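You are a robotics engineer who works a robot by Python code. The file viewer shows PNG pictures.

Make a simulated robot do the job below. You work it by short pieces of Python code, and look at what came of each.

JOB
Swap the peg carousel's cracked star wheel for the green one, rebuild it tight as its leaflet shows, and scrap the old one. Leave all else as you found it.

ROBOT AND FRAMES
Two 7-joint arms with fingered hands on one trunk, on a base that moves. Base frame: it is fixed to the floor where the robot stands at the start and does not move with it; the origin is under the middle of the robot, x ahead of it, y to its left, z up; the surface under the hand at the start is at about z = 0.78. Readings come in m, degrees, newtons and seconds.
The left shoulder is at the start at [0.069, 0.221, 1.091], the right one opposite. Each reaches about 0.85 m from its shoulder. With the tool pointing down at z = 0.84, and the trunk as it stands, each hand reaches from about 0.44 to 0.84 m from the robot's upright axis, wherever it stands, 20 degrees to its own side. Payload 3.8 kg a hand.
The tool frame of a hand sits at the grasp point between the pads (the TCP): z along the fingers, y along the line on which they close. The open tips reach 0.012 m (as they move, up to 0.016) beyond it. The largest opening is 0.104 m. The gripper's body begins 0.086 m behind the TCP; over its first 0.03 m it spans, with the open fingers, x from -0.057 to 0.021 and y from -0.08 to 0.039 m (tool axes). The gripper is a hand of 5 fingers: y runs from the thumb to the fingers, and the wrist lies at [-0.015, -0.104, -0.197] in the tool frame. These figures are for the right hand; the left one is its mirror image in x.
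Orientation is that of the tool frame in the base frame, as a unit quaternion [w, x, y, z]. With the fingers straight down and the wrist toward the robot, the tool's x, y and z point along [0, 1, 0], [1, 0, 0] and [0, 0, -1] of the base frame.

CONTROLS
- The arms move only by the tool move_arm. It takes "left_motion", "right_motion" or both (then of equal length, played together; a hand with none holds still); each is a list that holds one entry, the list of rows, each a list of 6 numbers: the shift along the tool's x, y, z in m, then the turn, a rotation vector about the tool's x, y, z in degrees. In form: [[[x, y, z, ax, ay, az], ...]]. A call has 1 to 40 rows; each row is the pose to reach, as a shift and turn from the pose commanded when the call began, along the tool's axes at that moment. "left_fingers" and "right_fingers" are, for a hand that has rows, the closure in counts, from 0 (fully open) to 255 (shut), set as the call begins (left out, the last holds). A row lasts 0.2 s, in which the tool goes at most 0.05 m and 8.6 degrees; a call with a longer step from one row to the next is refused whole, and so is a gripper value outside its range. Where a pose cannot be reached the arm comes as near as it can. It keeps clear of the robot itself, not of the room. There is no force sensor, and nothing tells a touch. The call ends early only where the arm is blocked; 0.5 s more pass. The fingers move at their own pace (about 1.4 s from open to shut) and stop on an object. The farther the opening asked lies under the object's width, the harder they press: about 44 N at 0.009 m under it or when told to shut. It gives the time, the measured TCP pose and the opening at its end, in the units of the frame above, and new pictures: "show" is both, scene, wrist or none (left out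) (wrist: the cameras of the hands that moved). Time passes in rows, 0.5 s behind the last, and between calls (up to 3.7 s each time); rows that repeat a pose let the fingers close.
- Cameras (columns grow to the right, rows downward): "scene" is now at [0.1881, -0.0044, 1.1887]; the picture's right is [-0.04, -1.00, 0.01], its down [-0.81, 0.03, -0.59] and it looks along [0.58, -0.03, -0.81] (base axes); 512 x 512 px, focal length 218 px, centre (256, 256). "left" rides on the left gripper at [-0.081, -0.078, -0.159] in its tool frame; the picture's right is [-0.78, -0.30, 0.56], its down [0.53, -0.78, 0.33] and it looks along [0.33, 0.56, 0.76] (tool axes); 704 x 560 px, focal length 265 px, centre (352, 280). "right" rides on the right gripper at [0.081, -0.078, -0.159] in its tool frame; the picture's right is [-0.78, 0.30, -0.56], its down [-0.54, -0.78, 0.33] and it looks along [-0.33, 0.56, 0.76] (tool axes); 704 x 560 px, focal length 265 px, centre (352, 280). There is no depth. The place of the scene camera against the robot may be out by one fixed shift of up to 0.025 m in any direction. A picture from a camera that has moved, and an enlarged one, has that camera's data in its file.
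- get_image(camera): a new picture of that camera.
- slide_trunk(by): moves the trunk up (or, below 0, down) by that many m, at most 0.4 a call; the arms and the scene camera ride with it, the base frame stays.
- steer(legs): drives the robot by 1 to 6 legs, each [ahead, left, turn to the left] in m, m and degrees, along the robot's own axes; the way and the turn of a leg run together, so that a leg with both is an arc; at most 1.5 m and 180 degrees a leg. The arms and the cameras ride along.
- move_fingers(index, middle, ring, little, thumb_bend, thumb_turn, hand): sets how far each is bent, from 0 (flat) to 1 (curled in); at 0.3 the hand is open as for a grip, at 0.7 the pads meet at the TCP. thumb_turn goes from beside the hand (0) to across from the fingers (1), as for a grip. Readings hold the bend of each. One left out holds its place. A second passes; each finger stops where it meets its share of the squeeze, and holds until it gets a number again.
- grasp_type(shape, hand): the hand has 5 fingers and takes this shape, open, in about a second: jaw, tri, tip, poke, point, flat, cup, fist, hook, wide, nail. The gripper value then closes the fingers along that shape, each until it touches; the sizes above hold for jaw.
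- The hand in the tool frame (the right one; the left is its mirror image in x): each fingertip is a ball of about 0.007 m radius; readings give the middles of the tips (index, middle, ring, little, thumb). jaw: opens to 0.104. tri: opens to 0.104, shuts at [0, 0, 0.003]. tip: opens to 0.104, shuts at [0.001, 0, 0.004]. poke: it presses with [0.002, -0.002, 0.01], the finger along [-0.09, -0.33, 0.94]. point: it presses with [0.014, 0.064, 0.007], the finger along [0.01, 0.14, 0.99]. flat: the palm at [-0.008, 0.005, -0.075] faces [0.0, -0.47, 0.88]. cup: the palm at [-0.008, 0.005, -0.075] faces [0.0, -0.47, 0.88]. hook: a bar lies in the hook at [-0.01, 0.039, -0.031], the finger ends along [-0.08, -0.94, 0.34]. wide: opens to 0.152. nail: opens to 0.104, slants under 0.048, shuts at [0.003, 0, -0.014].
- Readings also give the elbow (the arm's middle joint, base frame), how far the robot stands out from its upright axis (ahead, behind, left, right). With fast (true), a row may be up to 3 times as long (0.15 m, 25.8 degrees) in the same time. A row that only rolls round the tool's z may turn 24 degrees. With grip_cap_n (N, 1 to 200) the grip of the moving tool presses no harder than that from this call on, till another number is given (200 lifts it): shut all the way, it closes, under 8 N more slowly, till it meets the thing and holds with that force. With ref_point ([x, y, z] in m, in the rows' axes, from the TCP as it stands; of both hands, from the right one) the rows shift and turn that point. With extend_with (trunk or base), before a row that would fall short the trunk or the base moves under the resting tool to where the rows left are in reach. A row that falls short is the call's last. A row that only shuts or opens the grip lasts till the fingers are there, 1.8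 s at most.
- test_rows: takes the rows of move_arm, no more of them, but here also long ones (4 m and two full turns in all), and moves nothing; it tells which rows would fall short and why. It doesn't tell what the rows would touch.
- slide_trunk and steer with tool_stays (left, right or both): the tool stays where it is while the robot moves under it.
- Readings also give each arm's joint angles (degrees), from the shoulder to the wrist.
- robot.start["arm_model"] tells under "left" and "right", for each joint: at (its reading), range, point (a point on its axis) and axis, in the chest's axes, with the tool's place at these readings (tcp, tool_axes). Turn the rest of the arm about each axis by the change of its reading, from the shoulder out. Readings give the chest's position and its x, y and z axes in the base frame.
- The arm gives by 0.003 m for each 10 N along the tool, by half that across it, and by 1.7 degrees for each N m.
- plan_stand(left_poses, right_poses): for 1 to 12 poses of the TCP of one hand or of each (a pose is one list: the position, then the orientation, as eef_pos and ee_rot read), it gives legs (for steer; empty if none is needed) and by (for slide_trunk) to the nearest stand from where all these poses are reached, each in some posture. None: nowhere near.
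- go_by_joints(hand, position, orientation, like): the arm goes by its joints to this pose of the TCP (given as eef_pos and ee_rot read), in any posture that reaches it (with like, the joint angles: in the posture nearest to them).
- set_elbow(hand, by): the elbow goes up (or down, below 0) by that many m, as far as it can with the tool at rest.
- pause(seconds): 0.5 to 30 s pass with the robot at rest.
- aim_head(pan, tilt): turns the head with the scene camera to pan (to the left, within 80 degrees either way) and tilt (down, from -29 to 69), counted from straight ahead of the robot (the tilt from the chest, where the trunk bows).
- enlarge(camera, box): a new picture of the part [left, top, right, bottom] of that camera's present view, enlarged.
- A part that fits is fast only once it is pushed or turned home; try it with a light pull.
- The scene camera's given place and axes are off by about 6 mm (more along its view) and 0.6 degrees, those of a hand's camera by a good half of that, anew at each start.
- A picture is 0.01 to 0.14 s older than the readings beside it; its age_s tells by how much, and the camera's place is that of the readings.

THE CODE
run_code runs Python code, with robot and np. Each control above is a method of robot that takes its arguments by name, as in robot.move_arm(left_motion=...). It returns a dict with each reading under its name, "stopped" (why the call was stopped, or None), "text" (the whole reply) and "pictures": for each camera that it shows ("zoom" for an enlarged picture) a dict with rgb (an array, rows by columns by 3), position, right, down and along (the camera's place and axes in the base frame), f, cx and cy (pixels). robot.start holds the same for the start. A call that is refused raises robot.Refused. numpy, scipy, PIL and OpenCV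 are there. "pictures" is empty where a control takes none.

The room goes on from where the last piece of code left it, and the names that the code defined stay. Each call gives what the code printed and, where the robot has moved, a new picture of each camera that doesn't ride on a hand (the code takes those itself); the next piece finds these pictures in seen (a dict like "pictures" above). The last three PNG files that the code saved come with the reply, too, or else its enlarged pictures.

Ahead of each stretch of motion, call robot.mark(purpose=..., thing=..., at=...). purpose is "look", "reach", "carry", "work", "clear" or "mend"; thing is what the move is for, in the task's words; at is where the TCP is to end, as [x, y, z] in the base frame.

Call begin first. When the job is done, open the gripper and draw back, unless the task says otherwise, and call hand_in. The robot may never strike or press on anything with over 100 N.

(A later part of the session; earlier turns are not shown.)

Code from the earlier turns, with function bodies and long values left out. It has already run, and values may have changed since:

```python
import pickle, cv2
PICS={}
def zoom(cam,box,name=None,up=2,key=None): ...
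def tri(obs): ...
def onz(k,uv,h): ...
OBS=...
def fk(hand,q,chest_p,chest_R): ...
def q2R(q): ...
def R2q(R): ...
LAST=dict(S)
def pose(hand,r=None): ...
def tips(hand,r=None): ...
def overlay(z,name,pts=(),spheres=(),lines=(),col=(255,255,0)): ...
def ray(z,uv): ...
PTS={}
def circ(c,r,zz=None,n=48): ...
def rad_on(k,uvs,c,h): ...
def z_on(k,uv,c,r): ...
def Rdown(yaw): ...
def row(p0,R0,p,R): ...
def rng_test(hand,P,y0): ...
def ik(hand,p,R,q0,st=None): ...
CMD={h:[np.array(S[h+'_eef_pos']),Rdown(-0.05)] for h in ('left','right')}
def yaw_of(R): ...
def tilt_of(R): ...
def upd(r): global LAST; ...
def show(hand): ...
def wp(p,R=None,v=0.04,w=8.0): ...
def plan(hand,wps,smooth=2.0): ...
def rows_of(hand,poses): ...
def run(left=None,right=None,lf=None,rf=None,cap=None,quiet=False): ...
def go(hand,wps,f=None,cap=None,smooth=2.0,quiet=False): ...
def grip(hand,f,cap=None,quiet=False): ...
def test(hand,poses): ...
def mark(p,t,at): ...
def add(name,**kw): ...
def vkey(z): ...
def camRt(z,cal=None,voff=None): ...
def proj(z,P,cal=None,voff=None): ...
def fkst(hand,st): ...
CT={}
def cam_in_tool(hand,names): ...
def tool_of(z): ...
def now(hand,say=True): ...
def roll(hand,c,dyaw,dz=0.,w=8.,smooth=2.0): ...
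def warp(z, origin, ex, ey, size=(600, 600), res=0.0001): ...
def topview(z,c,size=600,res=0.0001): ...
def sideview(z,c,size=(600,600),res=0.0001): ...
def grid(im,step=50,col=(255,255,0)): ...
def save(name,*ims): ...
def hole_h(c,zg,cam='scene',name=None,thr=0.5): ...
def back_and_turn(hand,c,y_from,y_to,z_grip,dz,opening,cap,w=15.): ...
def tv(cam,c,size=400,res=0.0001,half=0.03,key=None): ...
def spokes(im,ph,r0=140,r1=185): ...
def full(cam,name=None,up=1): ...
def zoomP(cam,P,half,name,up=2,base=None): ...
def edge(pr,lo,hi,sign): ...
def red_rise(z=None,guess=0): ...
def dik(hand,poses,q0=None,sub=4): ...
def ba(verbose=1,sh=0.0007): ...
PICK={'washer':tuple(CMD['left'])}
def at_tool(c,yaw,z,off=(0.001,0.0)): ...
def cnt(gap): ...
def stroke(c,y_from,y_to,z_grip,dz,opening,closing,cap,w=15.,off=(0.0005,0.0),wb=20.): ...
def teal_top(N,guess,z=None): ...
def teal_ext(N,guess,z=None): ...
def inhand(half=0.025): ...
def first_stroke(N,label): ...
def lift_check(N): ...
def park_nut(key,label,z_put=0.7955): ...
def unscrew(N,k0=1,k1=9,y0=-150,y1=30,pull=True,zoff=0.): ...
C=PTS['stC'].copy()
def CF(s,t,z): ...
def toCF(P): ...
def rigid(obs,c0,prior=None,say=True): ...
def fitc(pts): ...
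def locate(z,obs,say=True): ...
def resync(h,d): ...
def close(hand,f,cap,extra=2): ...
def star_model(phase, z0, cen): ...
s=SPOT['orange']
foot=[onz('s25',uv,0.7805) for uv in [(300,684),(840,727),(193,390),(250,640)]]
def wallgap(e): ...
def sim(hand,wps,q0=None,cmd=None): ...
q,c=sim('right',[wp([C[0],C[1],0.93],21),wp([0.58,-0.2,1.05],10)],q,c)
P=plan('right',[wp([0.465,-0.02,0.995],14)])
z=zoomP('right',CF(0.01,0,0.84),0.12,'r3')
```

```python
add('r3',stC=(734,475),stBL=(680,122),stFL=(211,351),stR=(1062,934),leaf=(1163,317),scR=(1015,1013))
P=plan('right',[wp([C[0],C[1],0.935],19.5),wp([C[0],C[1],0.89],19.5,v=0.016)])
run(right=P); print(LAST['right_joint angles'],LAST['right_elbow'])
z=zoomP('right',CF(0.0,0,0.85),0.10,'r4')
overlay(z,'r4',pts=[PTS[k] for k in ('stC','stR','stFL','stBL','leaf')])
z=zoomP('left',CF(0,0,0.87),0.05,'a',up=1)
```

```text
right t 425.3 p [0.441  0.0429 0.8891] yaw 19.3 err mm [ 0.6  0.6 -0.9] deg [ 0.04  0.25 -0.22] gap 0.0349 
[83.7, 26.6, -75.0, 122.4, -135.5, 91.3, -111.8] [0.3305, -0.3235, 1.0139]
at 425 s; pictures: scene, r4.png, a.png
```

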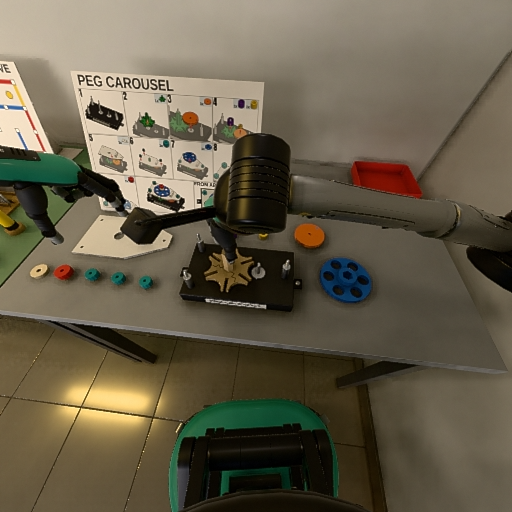

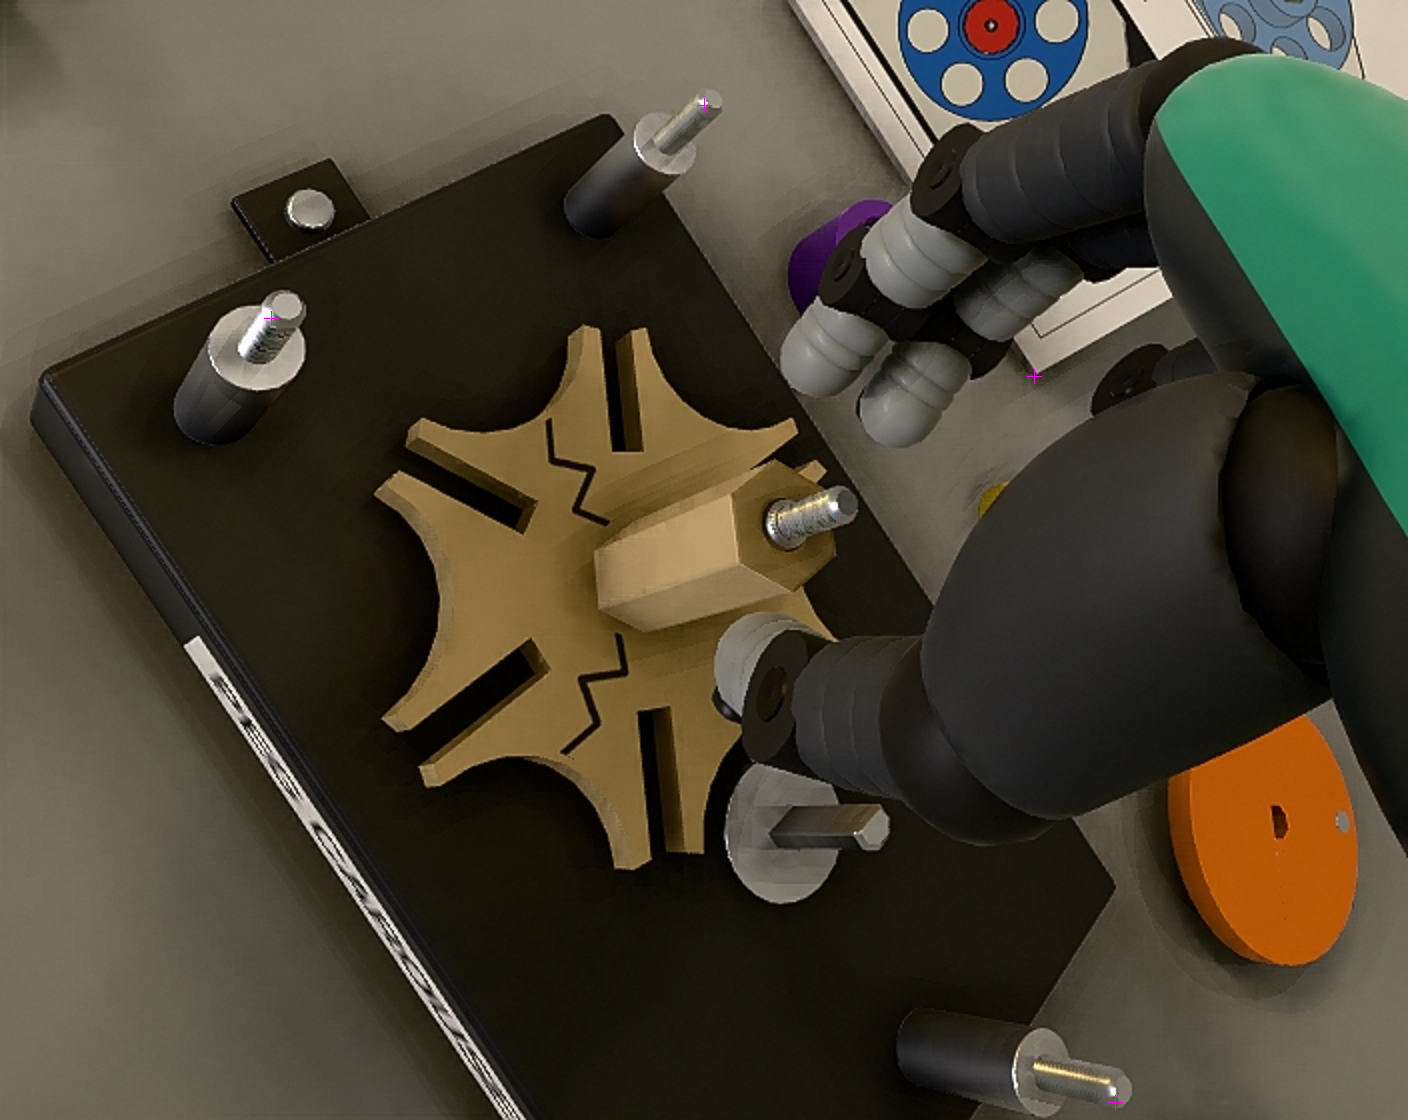

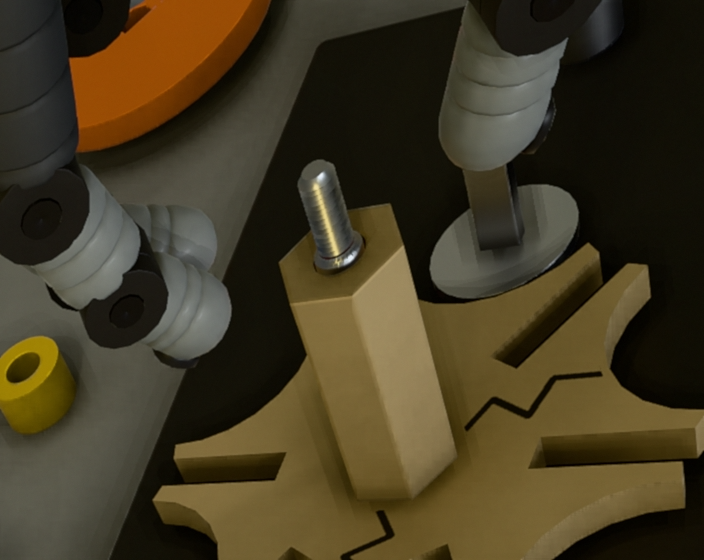

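```python
add('r4',stC=(846,503),stBL=(710,98),stFL=(286,305),stR=(1121,1087),leaf=(1040,372))
ba(2)
C=PTS['stC'].copy()
CT['right']=(np.array([0.0813,-0.0784,-0.1588]),cam_in_tool('right',['r0','r3','r4'])[1])
for n in ['r3','r4']: locate(PICS[n],[(PTS[k],uv) for k in OBS for m,uv in OBS[k] if m==n])
```

```text
cost 66.9 458
scene [-0.34  0.78  0.07] [-11.56 -14.61  -7.62] sd [0.1  0.11 0.1 ] [0.9  0.86 0.64]
left [-0.11 -0.08  0.43] [-0.08  3.32 -5.47] sd [0.09 0.08 0.1 ] [0.53 0.57 0.65]
right [-0.08 -0.01  0.25] [-2.37  0.95 -1.2 ] sd [0.11 0.1  0.09] [0.7  0.71 0.73]
pFL [0.3924 0.1364 0.8524] [0.4 0.3 0.9] maxres 4.1
pFM [0.3726 0.0127 0.8523] [0.4 0.4 0.9] maxres 3.8
nBL [0.4959 0.1046 0.8711] [0.4 0.3 0.9] maxres 0.9
nFL [0.4072 0.1189 0.8711] [0.4 0.3 0.9] maxres 4.9
nR [ 0.4223 -0.0707  0.8711] [0.5 0.5 0.9] maxres 4.1
nRed [0.4405 0.0427 0.902 ] [0.4 0.4 0.8] maxres 2.0
scR [ 0.4167 -0.1025  0.7884] [0.6 0.6 1.1] maxres 1.2
gTop [ 0.6716 -0.1724  0.8429] [1.  0.9 1.2] maxres 0.7
stC [0.4405 0.0426 0.8935] [0.4 0.4 0.8] maxres 3.5
stR [ 0.4223 -0.0707  0.8667] [0.5 0.5 0.9] maxres 2.2
stBL [0.4959 0.1045 0.8667] [0.4 0.4 0.9] maxres 2.4
stFL [0.4072 0.119  0.8666] [0.4 0.3 0.9] maxres 2.0
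left ['l2'] [-0.03 -0.01 -0.03] [ 0.6   0.31 -0.06]
left ['l17'] [-0.    0.01 -0.01] [0.62 0.09 0.27]
left ['l8', 'l9'] [0.02 0.02 0.09] [ 0.    1.11 -1.17]
left ['b0'] [ 0. -0.  0.] [-0.16 -0.45  0.05]
left ['l0', 'l1'] [ 0.01 -0.01  0.  ] [-0.03 -0.43  0.12]
left ['l13'] [-0.01 -0.01  0.  ] [-1.2   0.67 -0.1 ]
left ['l10'] [ 0. -0.  0.] [-0.19 -0.21  0.07]
left ['l5'] [-0. -0.  0.] [-0.31  0.16 -0.03]
left ['l4'] [-0.01  0.    0.  ] [-0.12  0.6   0.04]
left ['l3'] [-0.   -0.02 -0.02] [-0.02 -0.44  0.23]
left ['l12'] [ 0.    0.01 -0.  ] [ 0.89 -0.36  0.06]
right ['r4'] [-0.   -0.02  0.  ] [-0.1   1.04 -0.8 ]
right ['r3'] [ 0.02  0.   -0.01] [-0.55 -0.74  0.03]
right ['r0', 'r1'] [-0.02  0.01  0.01] [0.05 0.03 0.3 ]
right ['r2'] [0.   0.01 0.  ] [ 0.24 -0.1   0.28]
scene ['s12'] [-0.   -0.02  0.  ] [-0.06  0.02  0.01]
scene ['s10'] [0.   0.01 0.  ] [ 0.02 -0.01  0.  ]
scene ['s0', 's3', 's4', 's2', 's1'] [-0. -0. -0.] [ 0.    0.03 -0.01]
scene ['s14', 's13'] [-0.    0.01 -0.  ] [-0.01 -0.02 -0.02]
scene ['s20'] [ 0.01 -0.    0.  ] [-0.   -0.03 -0.  ]
scene ['s8'] [0.   0.01 0.  ] [ 0.03 -0.    0.  ]
cam corr [ 0.31  0.94 -0.11] rms 0.78 true-cmd [ 0.36  0.01 -2.28] [-0.15  0.13 -0.11]
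cam corr [-1.2  -0.58  0.16] rms 1.06 true-cmd [-0.13  0.73 -2.17] [-0.03  0.21 -0.22]
at 425 s; pictures: none, as the robot has not moved
```

```python
resync('right',[0.0001,0.0004,-0.002])
AX=PTS['stR']-(PTS['stFL']+PTS['stBL'])/2; AX[2]=0; AX/=np.linalg.norm(AX); TX=np.array([-AX[1],AX[0],0]); AYAW=np.degrees(np.arctan2(AX[1],AX[0])); print(AYAW)
DS=CF(0.060,-0.0002,C[2]-0.0498)
def inhand(half=0.025,hand='left',dv=0):
    h=half*265.3/0.195; u,v=(374,320) if hand=='left' else (322,322)
    z=zoom(hand,[u-h*704/560,v-h+dv,u+h*704/560,v+h+dv],None,1); z['st']=LAST; z['cmd']=tuple(CMD[hand]); return z
ps=np.array([C[0],C[1],0.8665])
go('right',[wp(ps,19.5,v=0.01)],quiet=True)
close('right',226,15,3)
PICK['star']=tuple(CMD['right'])
za=inhand(0.06,'right'); PICS['st0']=za
mark('carry','cracked star wheel',[0.742,-0.405,0.836])
go('right',[wp(ps+[0,0,0.06],None,v=0.008),wp(ps+[0,0,0.096],None,v=0.012)],smooth=1.5)
print(np.array(LAST['right_fingertips'])[[0,1,4]])
zb=inhand(0.06,'right'); PICS['st1']=zb
save('a',za['rgb'],zb['rgb'])
z=zoomP('left',CF(0,0,0.895),0.085,'l18')
```

```text
-99.10876170936402
right t 428.9 p [0.4399 0.0432 0.869 ] yaw 19.3 err mm [-0.6  0.6  2.5] deg [ 0.07  0.09 -0.22] gap 0.0156 
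  tips [[0.0078, 0.0119, 0.0023], [-0.0103, 0.0137, 0.0031], [0.001, -0.0141, 0.0014]]
right t 431.8 p [0.4409 0.0433 0.9648] yaw 19.3 err mm [0.4 0.7 2.3] deg [ 0.07  0.09 -0.22] gap 0.0141 
[[ 0.0086  0.0127  0.0029]
 [-0.0091  0.0144  0.0036]
 [ 0.0004 -0.0148  0.003 ]]
at 432 s; pictures: scene, a.png, l18.png
```

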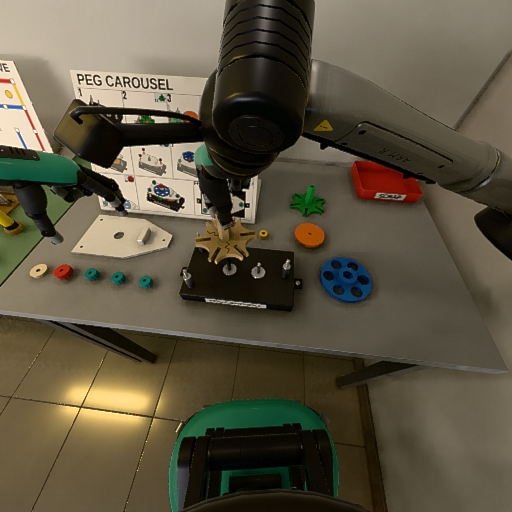

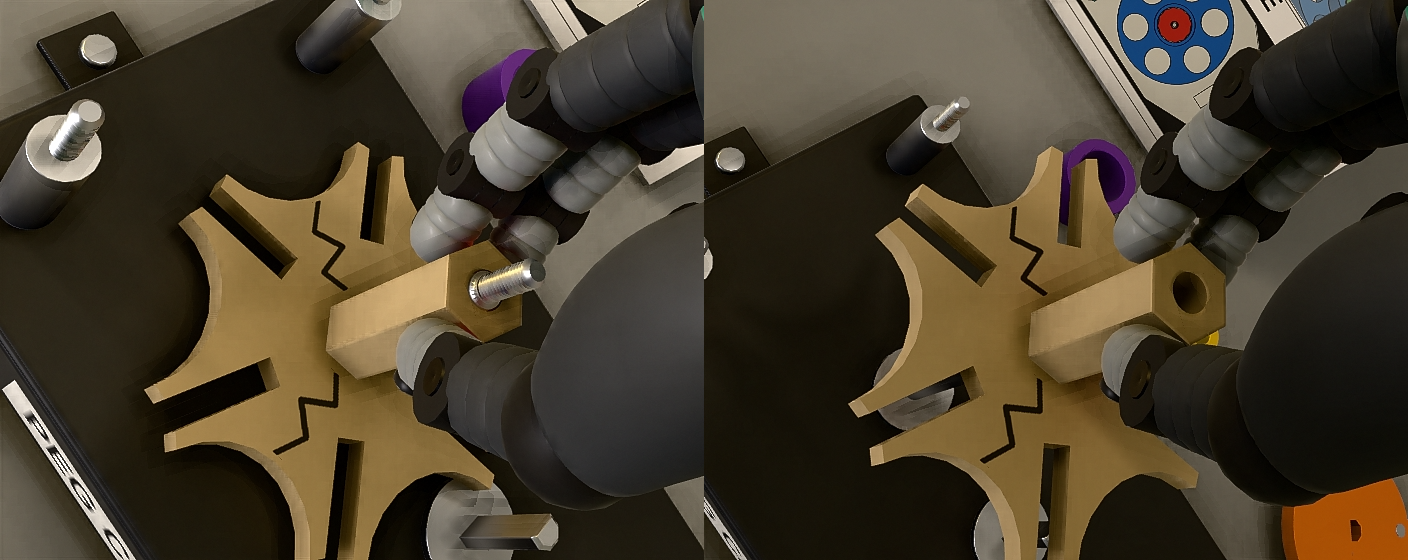

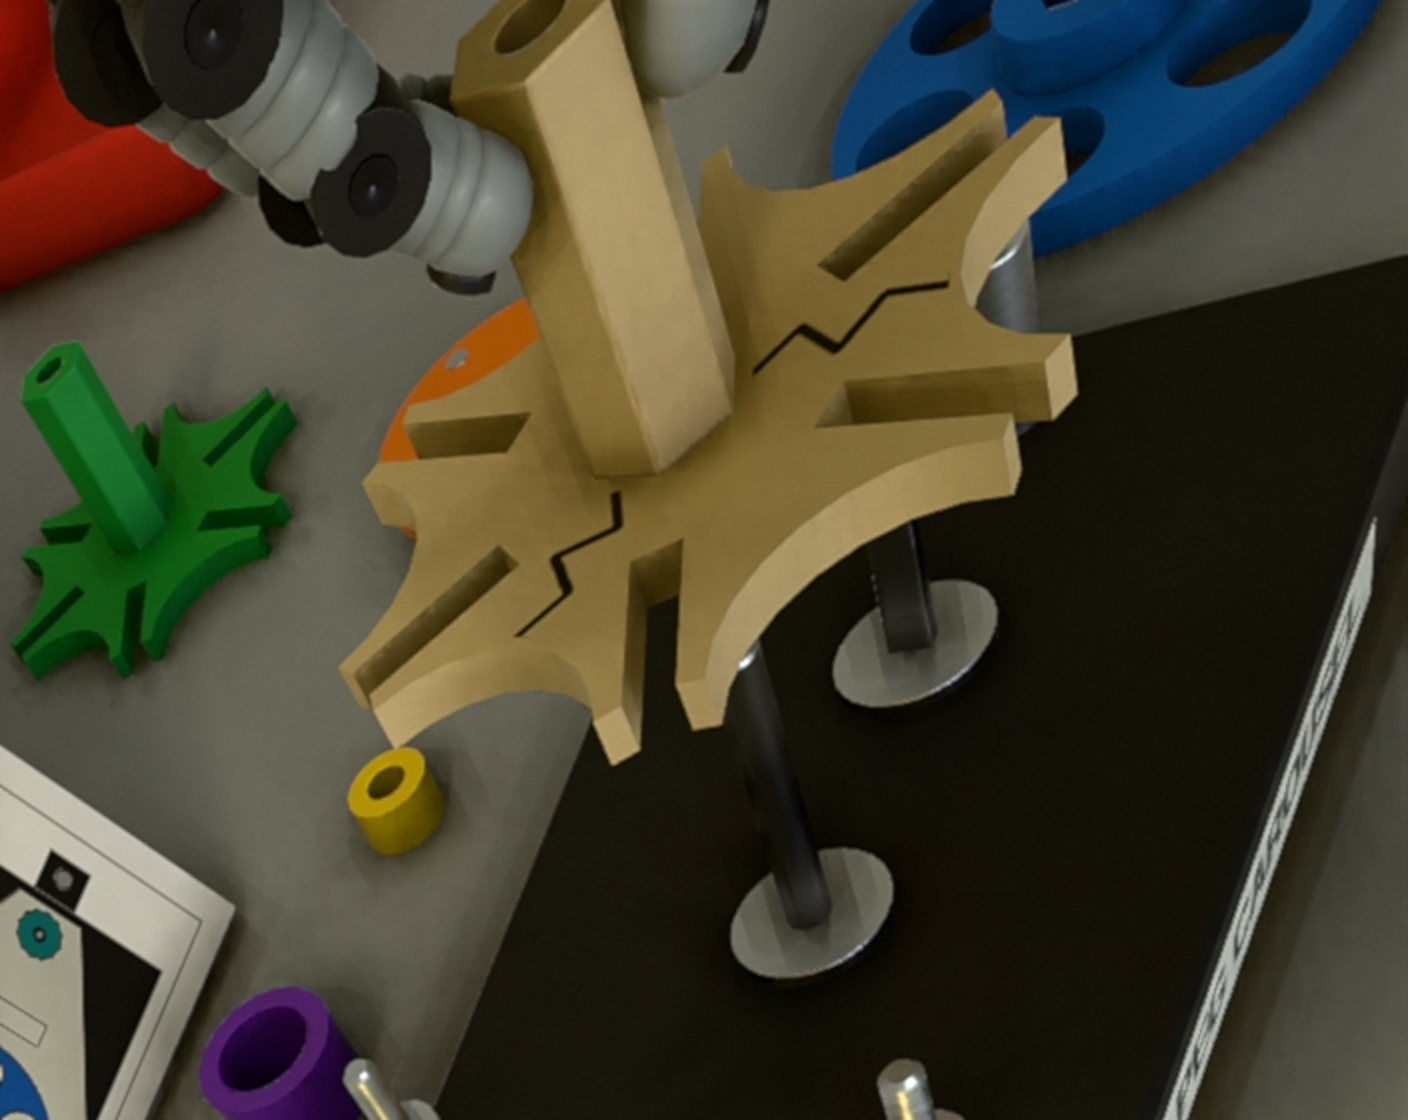

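```python
B=np.array([0.742,-0.406])
P=plan('right',[wp([0.47,0.02,0.966],19.5,v=0.03),wp([0.57,-0.08,0.96],15),wp([0.69,-0.24,0.945],0),wp([B[0],B[1],0.92],-18),wp([B[0],B[1],0.885],-18,v=0.02)])
test('right',P)
run(right=P); print(LAST['right_joint angles'],LAST['right_elbow'],LAST['stands out'])
full('right','a')
z=zoomP('scene',[B[0],B[1],0.83],0.14,'b',up=1.5)
```

```text
every row is in reach
right t 435.9 p [ 0.7429 -0.4058  0.8869] yaw -17.8 err mm [0.9 0.2 1.9] deg [-0.05 -0.32  0.18] gap 0.0133 
[90.2, 38.8, -63.4, 46.3, -124.6, 62.8, -155.5] [0.312, -0.3848, 1.0559] [0.794, 0.324, 0.577, 0.472]
at 436 s; pictures: scene, a.png, b.png
```

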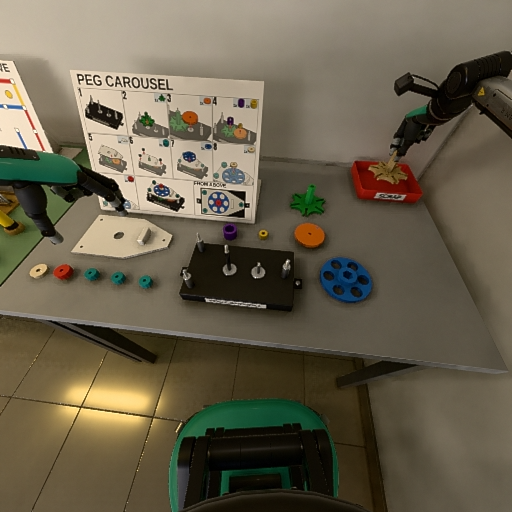

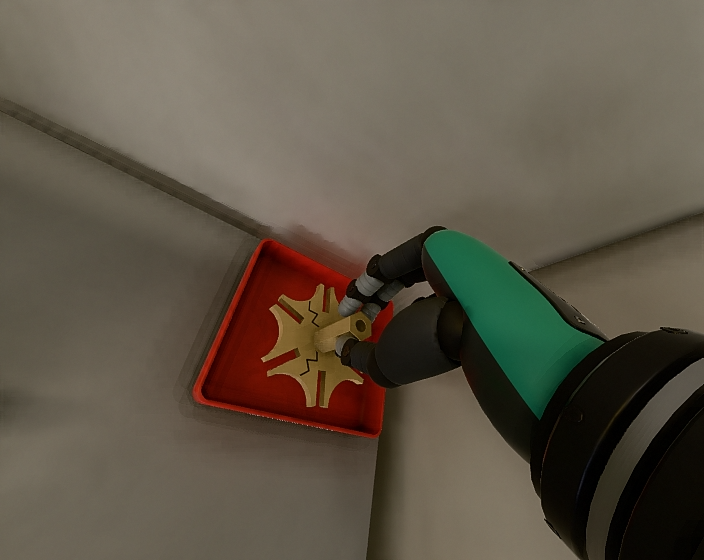

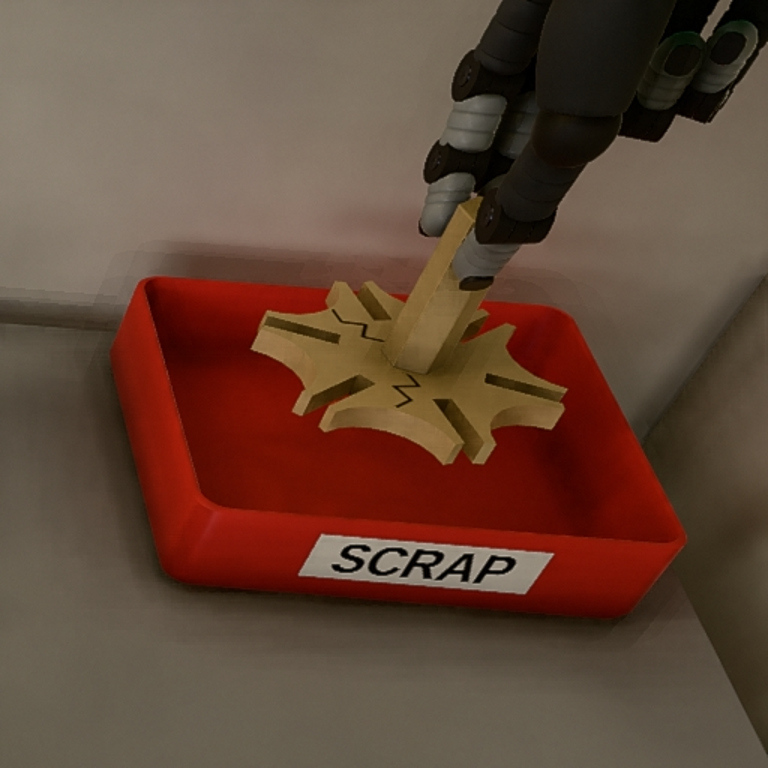

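```python
cs=[onz('a',uv,0.818) for uv in [(266,239),(194,401),(379,438)]]; print(cs, (cs[0]+cs[2])/2)
cen=(cs[0]+cs[2])/2
assert np.linalg.norm(cen[:2]-B)<0.02
B=B+0.4*(cen[:2]-B)
go('right',[wp([B[0],B[1],0.845],-18,v=0.016),wp([B[0],B[1],0.8355],-18,v=0.004)])
zb=inhand(0.06,'right')
z=zoomP('scene',[B[0],B[1],0.81],0.12,None)
save('a',zb['rgb'],cv2.resize(z['rgb'],(560,560)))
```

```text
[array([ 0.8329, -0.348 ,  0.818 ]), array([ 0.6905, -0.3237,  0.818 ]), array([ 0.6652, -0.4861,  0.818 ])] [ 0.7491 -0.4171  0.818 ]
right t 437.8 p [ 0.7455 -0.4101  0.8396] yaw -17.8 err mm [0.7 0.3 4.1] deg [-0.14 -0.39  0.18] gap 0.0131
at 438 s; pictures: scene, a.png
```

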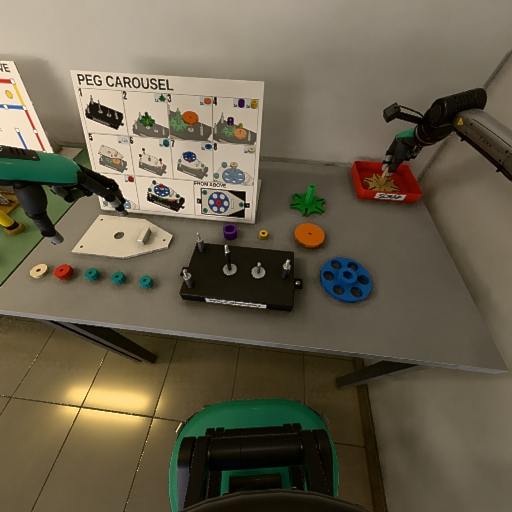

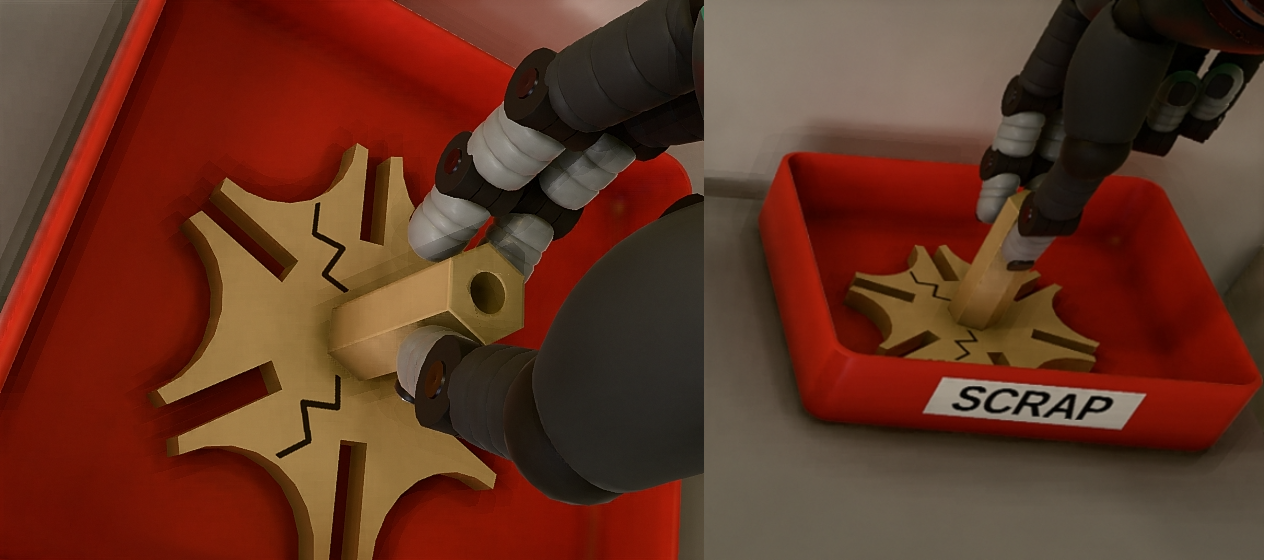

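```python
mark('clear','cracked star wheel',[B[0],B[1],0.88])
grip('right',166,quiet=True)
G=PTS['gTop'].copy()
mark('reach','green star wheel',[G[0],G[1],0.8335])
P=plan('right',[wp([B[0],B[1],0.875],-18,v=0.02),wp([0.715,-0.31,0.90],-5),wp([G[0],G[1]-0.005,0.89],12),wp([G[0],G[1],0.862],12,v=0.014)])
test('right',P)
run(right=P); print(LAST['right_joint angles'],LAST['right_elbow'])
z=zoomP('right',G-[0,0,0.035],0.065,'r5')
overlay(z,'r5',pts=[G]+[PTS['g%d'%i] for i in range(1,9)])
z=zoomP('scene',CF(0.02,0,0.845),0.07,'s26')
```

```text
every row is in reach
right t 442.6 p [ 0.6727 -0.1727  0.8643] yaw 11.9 err mm [ 1.1 -0.3  2.3] deg [-0.16 -0.02 -0.14] gap 0.0353 
[81.5, 39.8, -65.1, 83.0, -124.3, 66.1, -151.2] [0.3008, -0.3864, 1.0197]
at 443 s; pictures: scene, r5.png, s26.png
```

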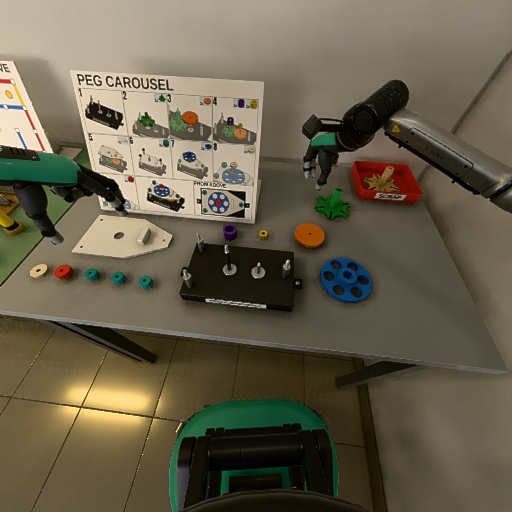

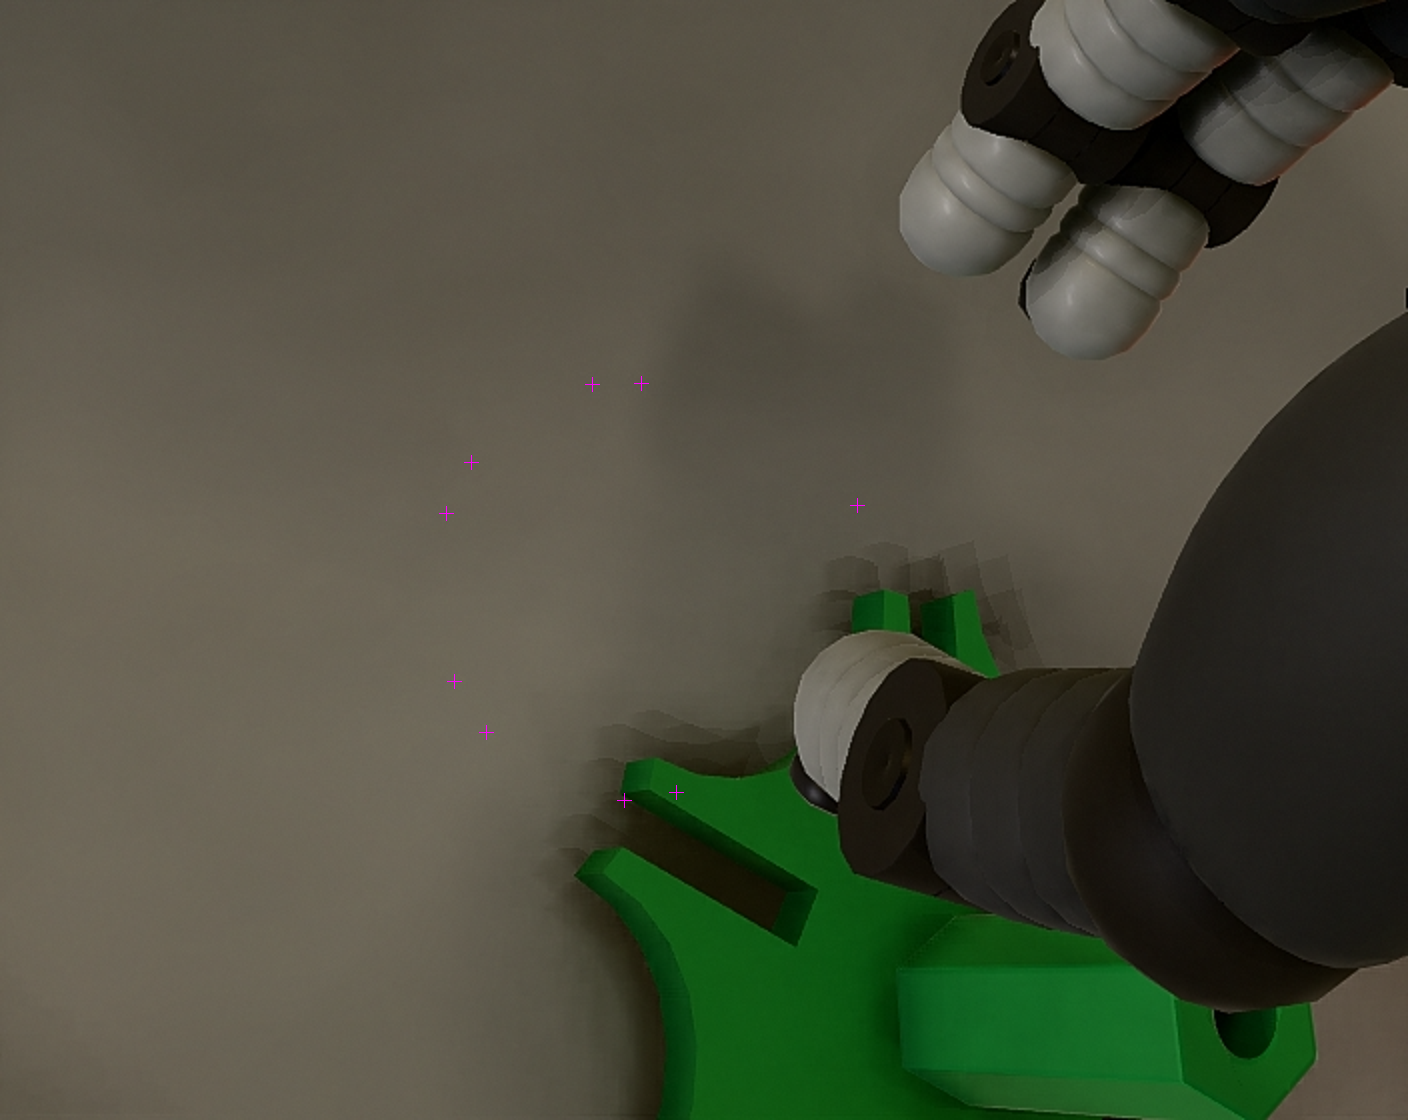

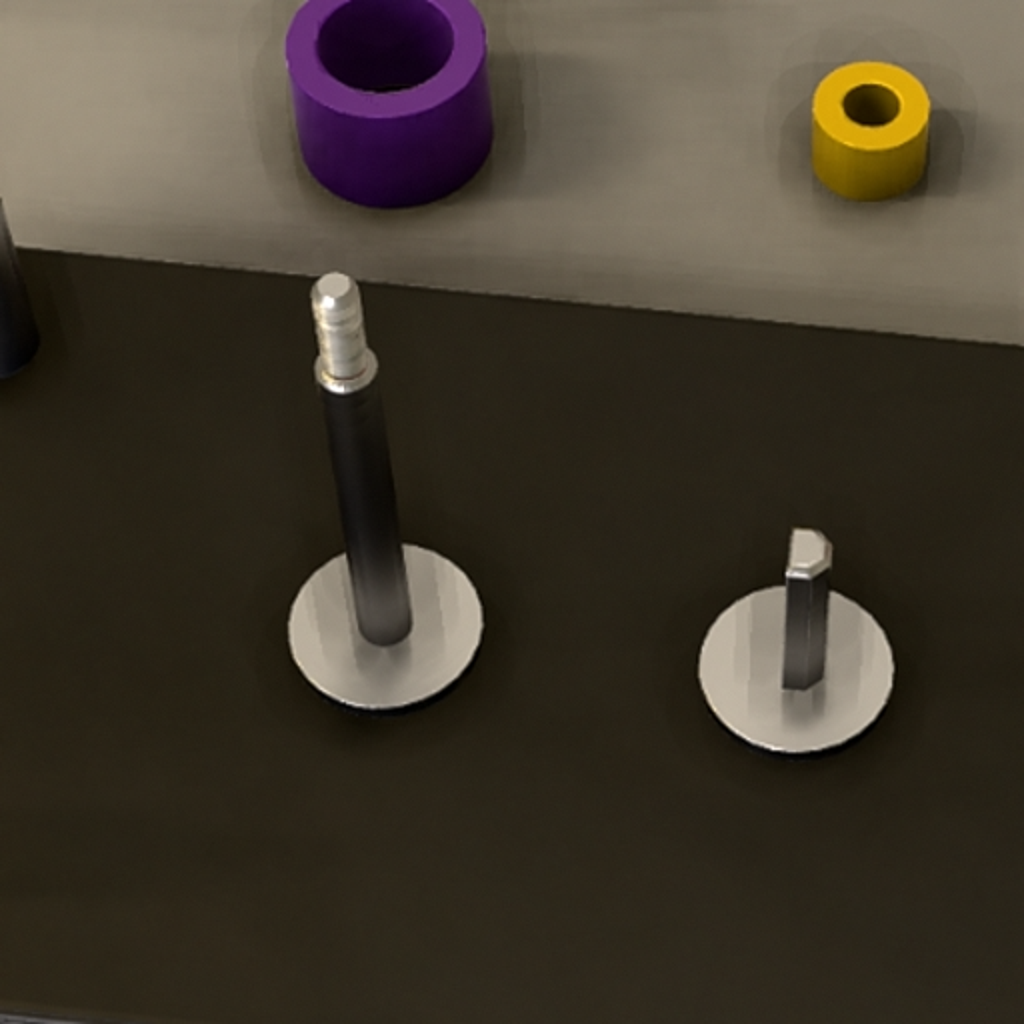

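```python
g=onz(dict(full('scene'),up=1),(332,207),0.787); print(g)
z=zoomP('scene',g+[0,0,0.02],0.08,'s27')
z=zoomP('right',g+[0,0,0.02],0.07,'r6')
z=zoom('scene',[20,140,440,340],'a',2)
```

```text
[ 0.6532 -0.2381  0.787 ]
at 443 s; pictures: s27.png, r6.png, a.png
```

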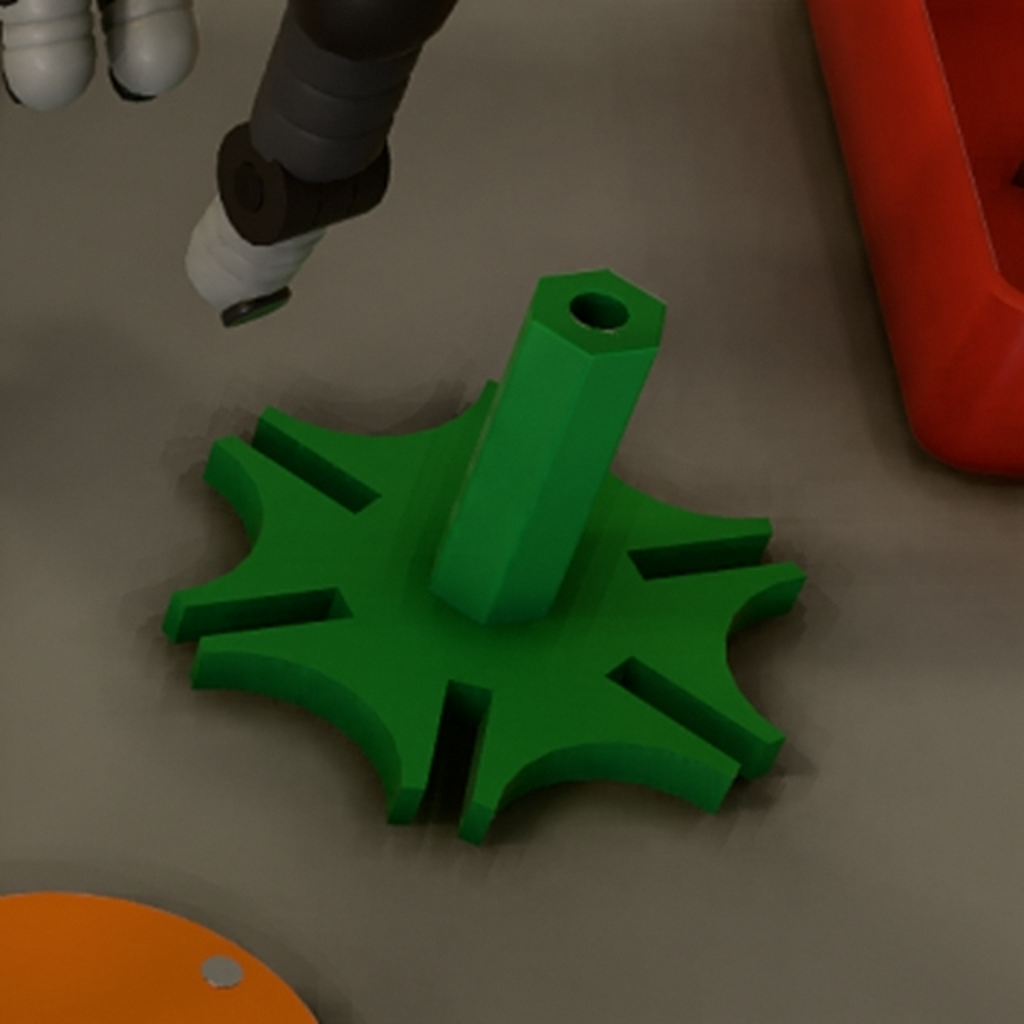

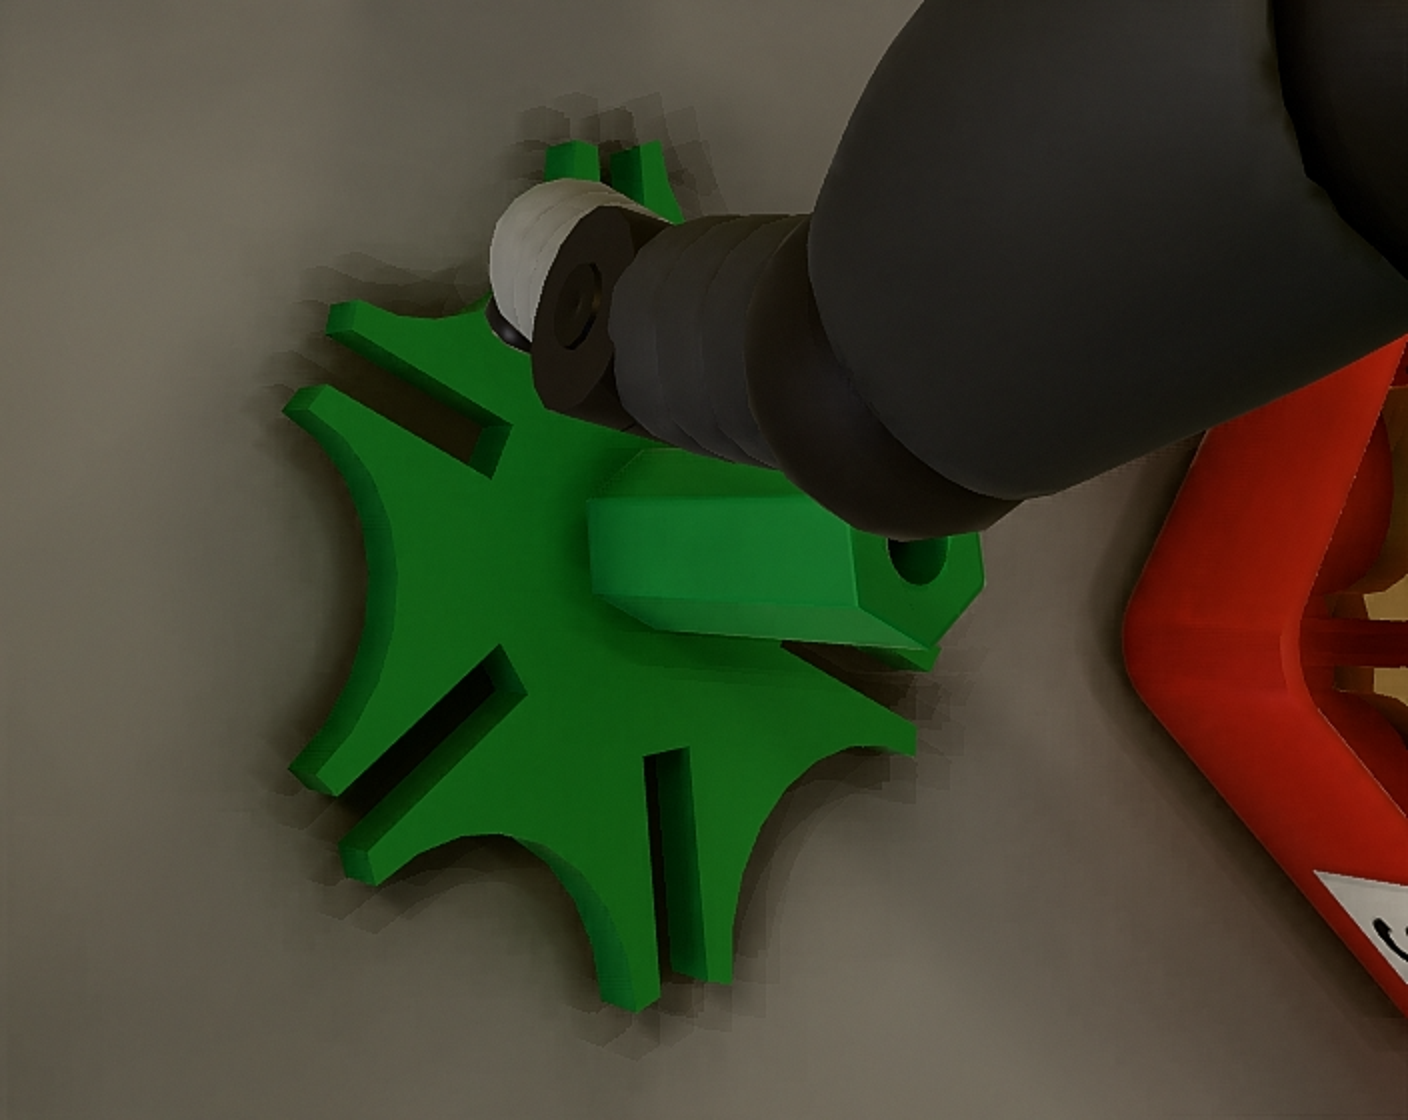

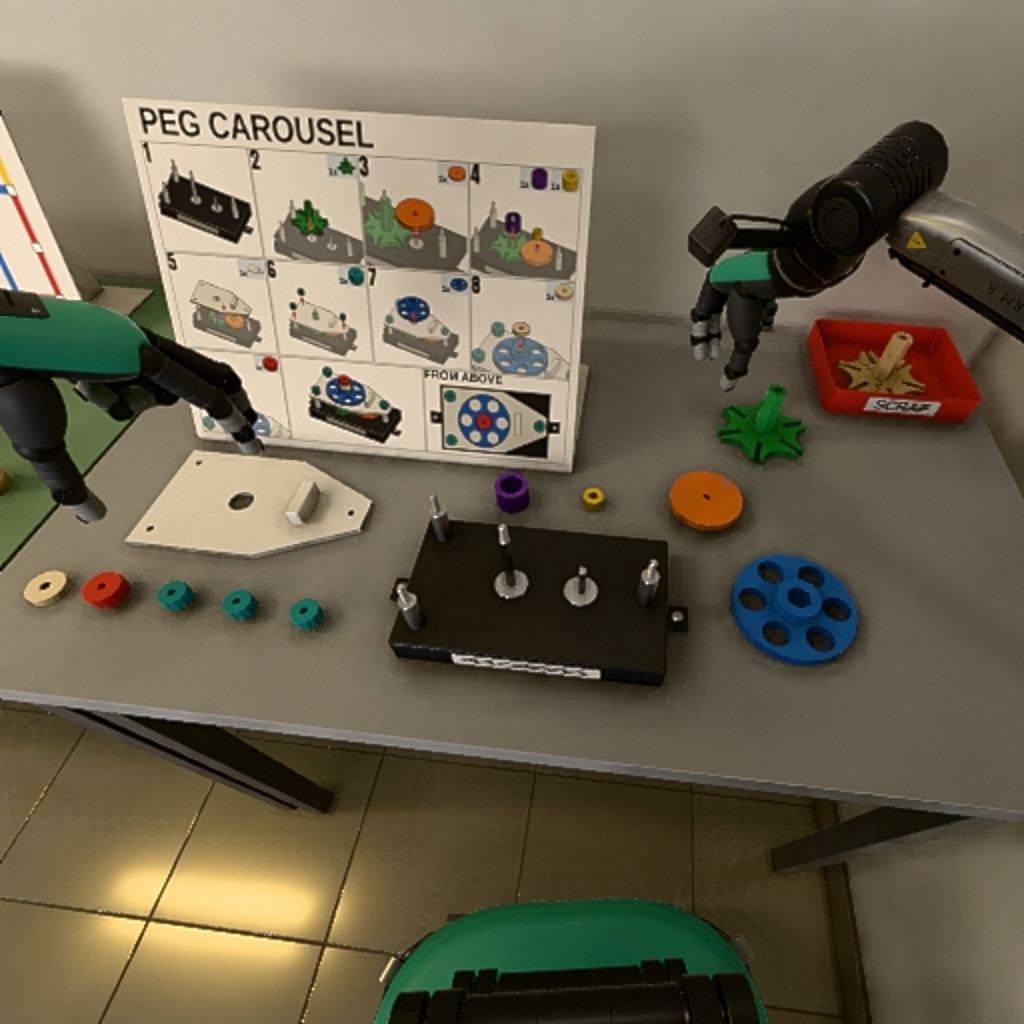

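```python
pairs=[((448,680),(499,645)),((492,690),(527,693)),((337,588),(513,426)),((354,616),(492,478)),((605,676),(644,757)),((634,657),(689,746)),((600,311),(918,548))]
Q=np.array([tri([('s27',a),('r6',b)])[0] for a,b in pairs]); print(Q,[tri([('s27',a),('r6',b)])[1] for a,b in pairs])
def star_pts(phase,cen,z0,r=0.0251,hw=0.0035):
    out={}
    for k in range(6):
        a=np.radians(phase+60*k); u=np.array([np.cos(a),np.sin(a),0]); v=np.array([-u[1],u[0],0])
        for sg in (-1,1): out[(k,sg)]=np.array([cen[0],cen[1],z0])+r*u+sg*hw*v
    return out
def near_obs(z,uvs,model):
    M=list(model); out=[]
    for uv in uvs:
        d=[np.linalg.norm(proj(z,P)-uv) for P in M]; out.append((z,uv,M[int(np.argmin(d))]))
    return out
g=Q[6]; M=list(star_pts(42,g,g[2]-0.054).values())+[g]
obs=near_obs(PICS['s27'],[a for a,b in pairs]+[(381,495),(355,514),(627,550),(646,580)],M)+near_obs(PICS['r6'],[b for a,b in pairs],M)
x=rigid(obs,g); G=g+x[:3]; GPH=42+np.degrees(x[5]); print(G,GPH)
# prong tips on the top face
for a,b in [((399,789),(329,794)),((422,792),(329,794))]: pass
for uv in [(400,786),(423,792),(475,801),(497,808),(177,590),(186,604),(202,637),(201,651)]:
    P=onz('s27',uv,G[2]-0.054)-G; a=np.degrees(np.arctan2(P[1],P[0])); print(np.hypot(P[0],P[1]).round(4),((a-GPH+30)%60-30).round(1),end='; ')
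q,c=sim('right',[wp([G[0],G[1],0.865],12),wp([G[0],G[1],0.8335],12),wp([G[0],G[1],0.88],12),wp([0.62,-0.16,0.93],15),wp([0.53,-0.04,0.965],19),wp([C[0],C[1],0.965],21)])
```

```text
[[ 0.6353 -0.2282  0.788 ]
 [ 0.6329 -0.2347  0.7879]
 [ 0.6577 -0.2156  0.7875]
 [ 0.6507 -0.2165  0.7878]
 [ 0.6357 -0.2539  0.7878]
 [ 0.6404 -0.26    0.7872]
 [ 0.6575 -0.2411  0.8418]] [[0.3, 0.3], [0.3, 0.3], [0.3, 0.3], [0.4, 0.4], [0.2, 0.2], [0.3, 0.3], [0.0, 0.0]]
shift mm [-0.27  0.51  0.32] rot deg [-0.16 -0.35 -4.  ] sd [0.26 0.3  0.32] [0.28 0.27 0.29] rms 0.68
[ 0.6572 -0.2406  0.8421] 38.00475381739865
0.052 -7.6; 0.0517 -3.6; 0.051 5.2; 0.0518 9.0; 0.0513 -8.3; 0.0507 -4.5; 0.0508 4.4; 0.0524 7.6; end q [  91.   25.  -68.  121. -125.   97. -115.] elbow [ 0.343 -0.318  1.049] min wall gap 0.022 at [ 0.66 -0.24  0.85] [ 0.27 -0.43  1.02] maxerr 0.0
at 443 s; pictures: none, as the robot has not moved
```

```python
mark('reach','green star wheel',[G[0],G[1],0.8335])
go('right',[wp([G[0],G[1],0.866],8,v=0.025),wp([G[0],G[1],0.853],8,v=0.01)]); print(LAST['right_elbow'],wallgap(np.array(LAST['right_elbow'])))
z=zoomP('right',G-[0,0,0.035],0.065,'r7')
overlay(z,'r7',pts=[G]+list(star_pts(GPH,G,G[2]-0.054).values()))
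```

```text
right t 444.3 p [ 0.6583 -0.2403  0.8556] yaw 8.1 err mm [1.1 0.3 2.6] deg [-0.15 -0.17  0.11] gap 0.0353 
[0.2657, -0.4266, 1.0193] 0.021255000000000024
at 444 s; pictures: scene, r7.png
```

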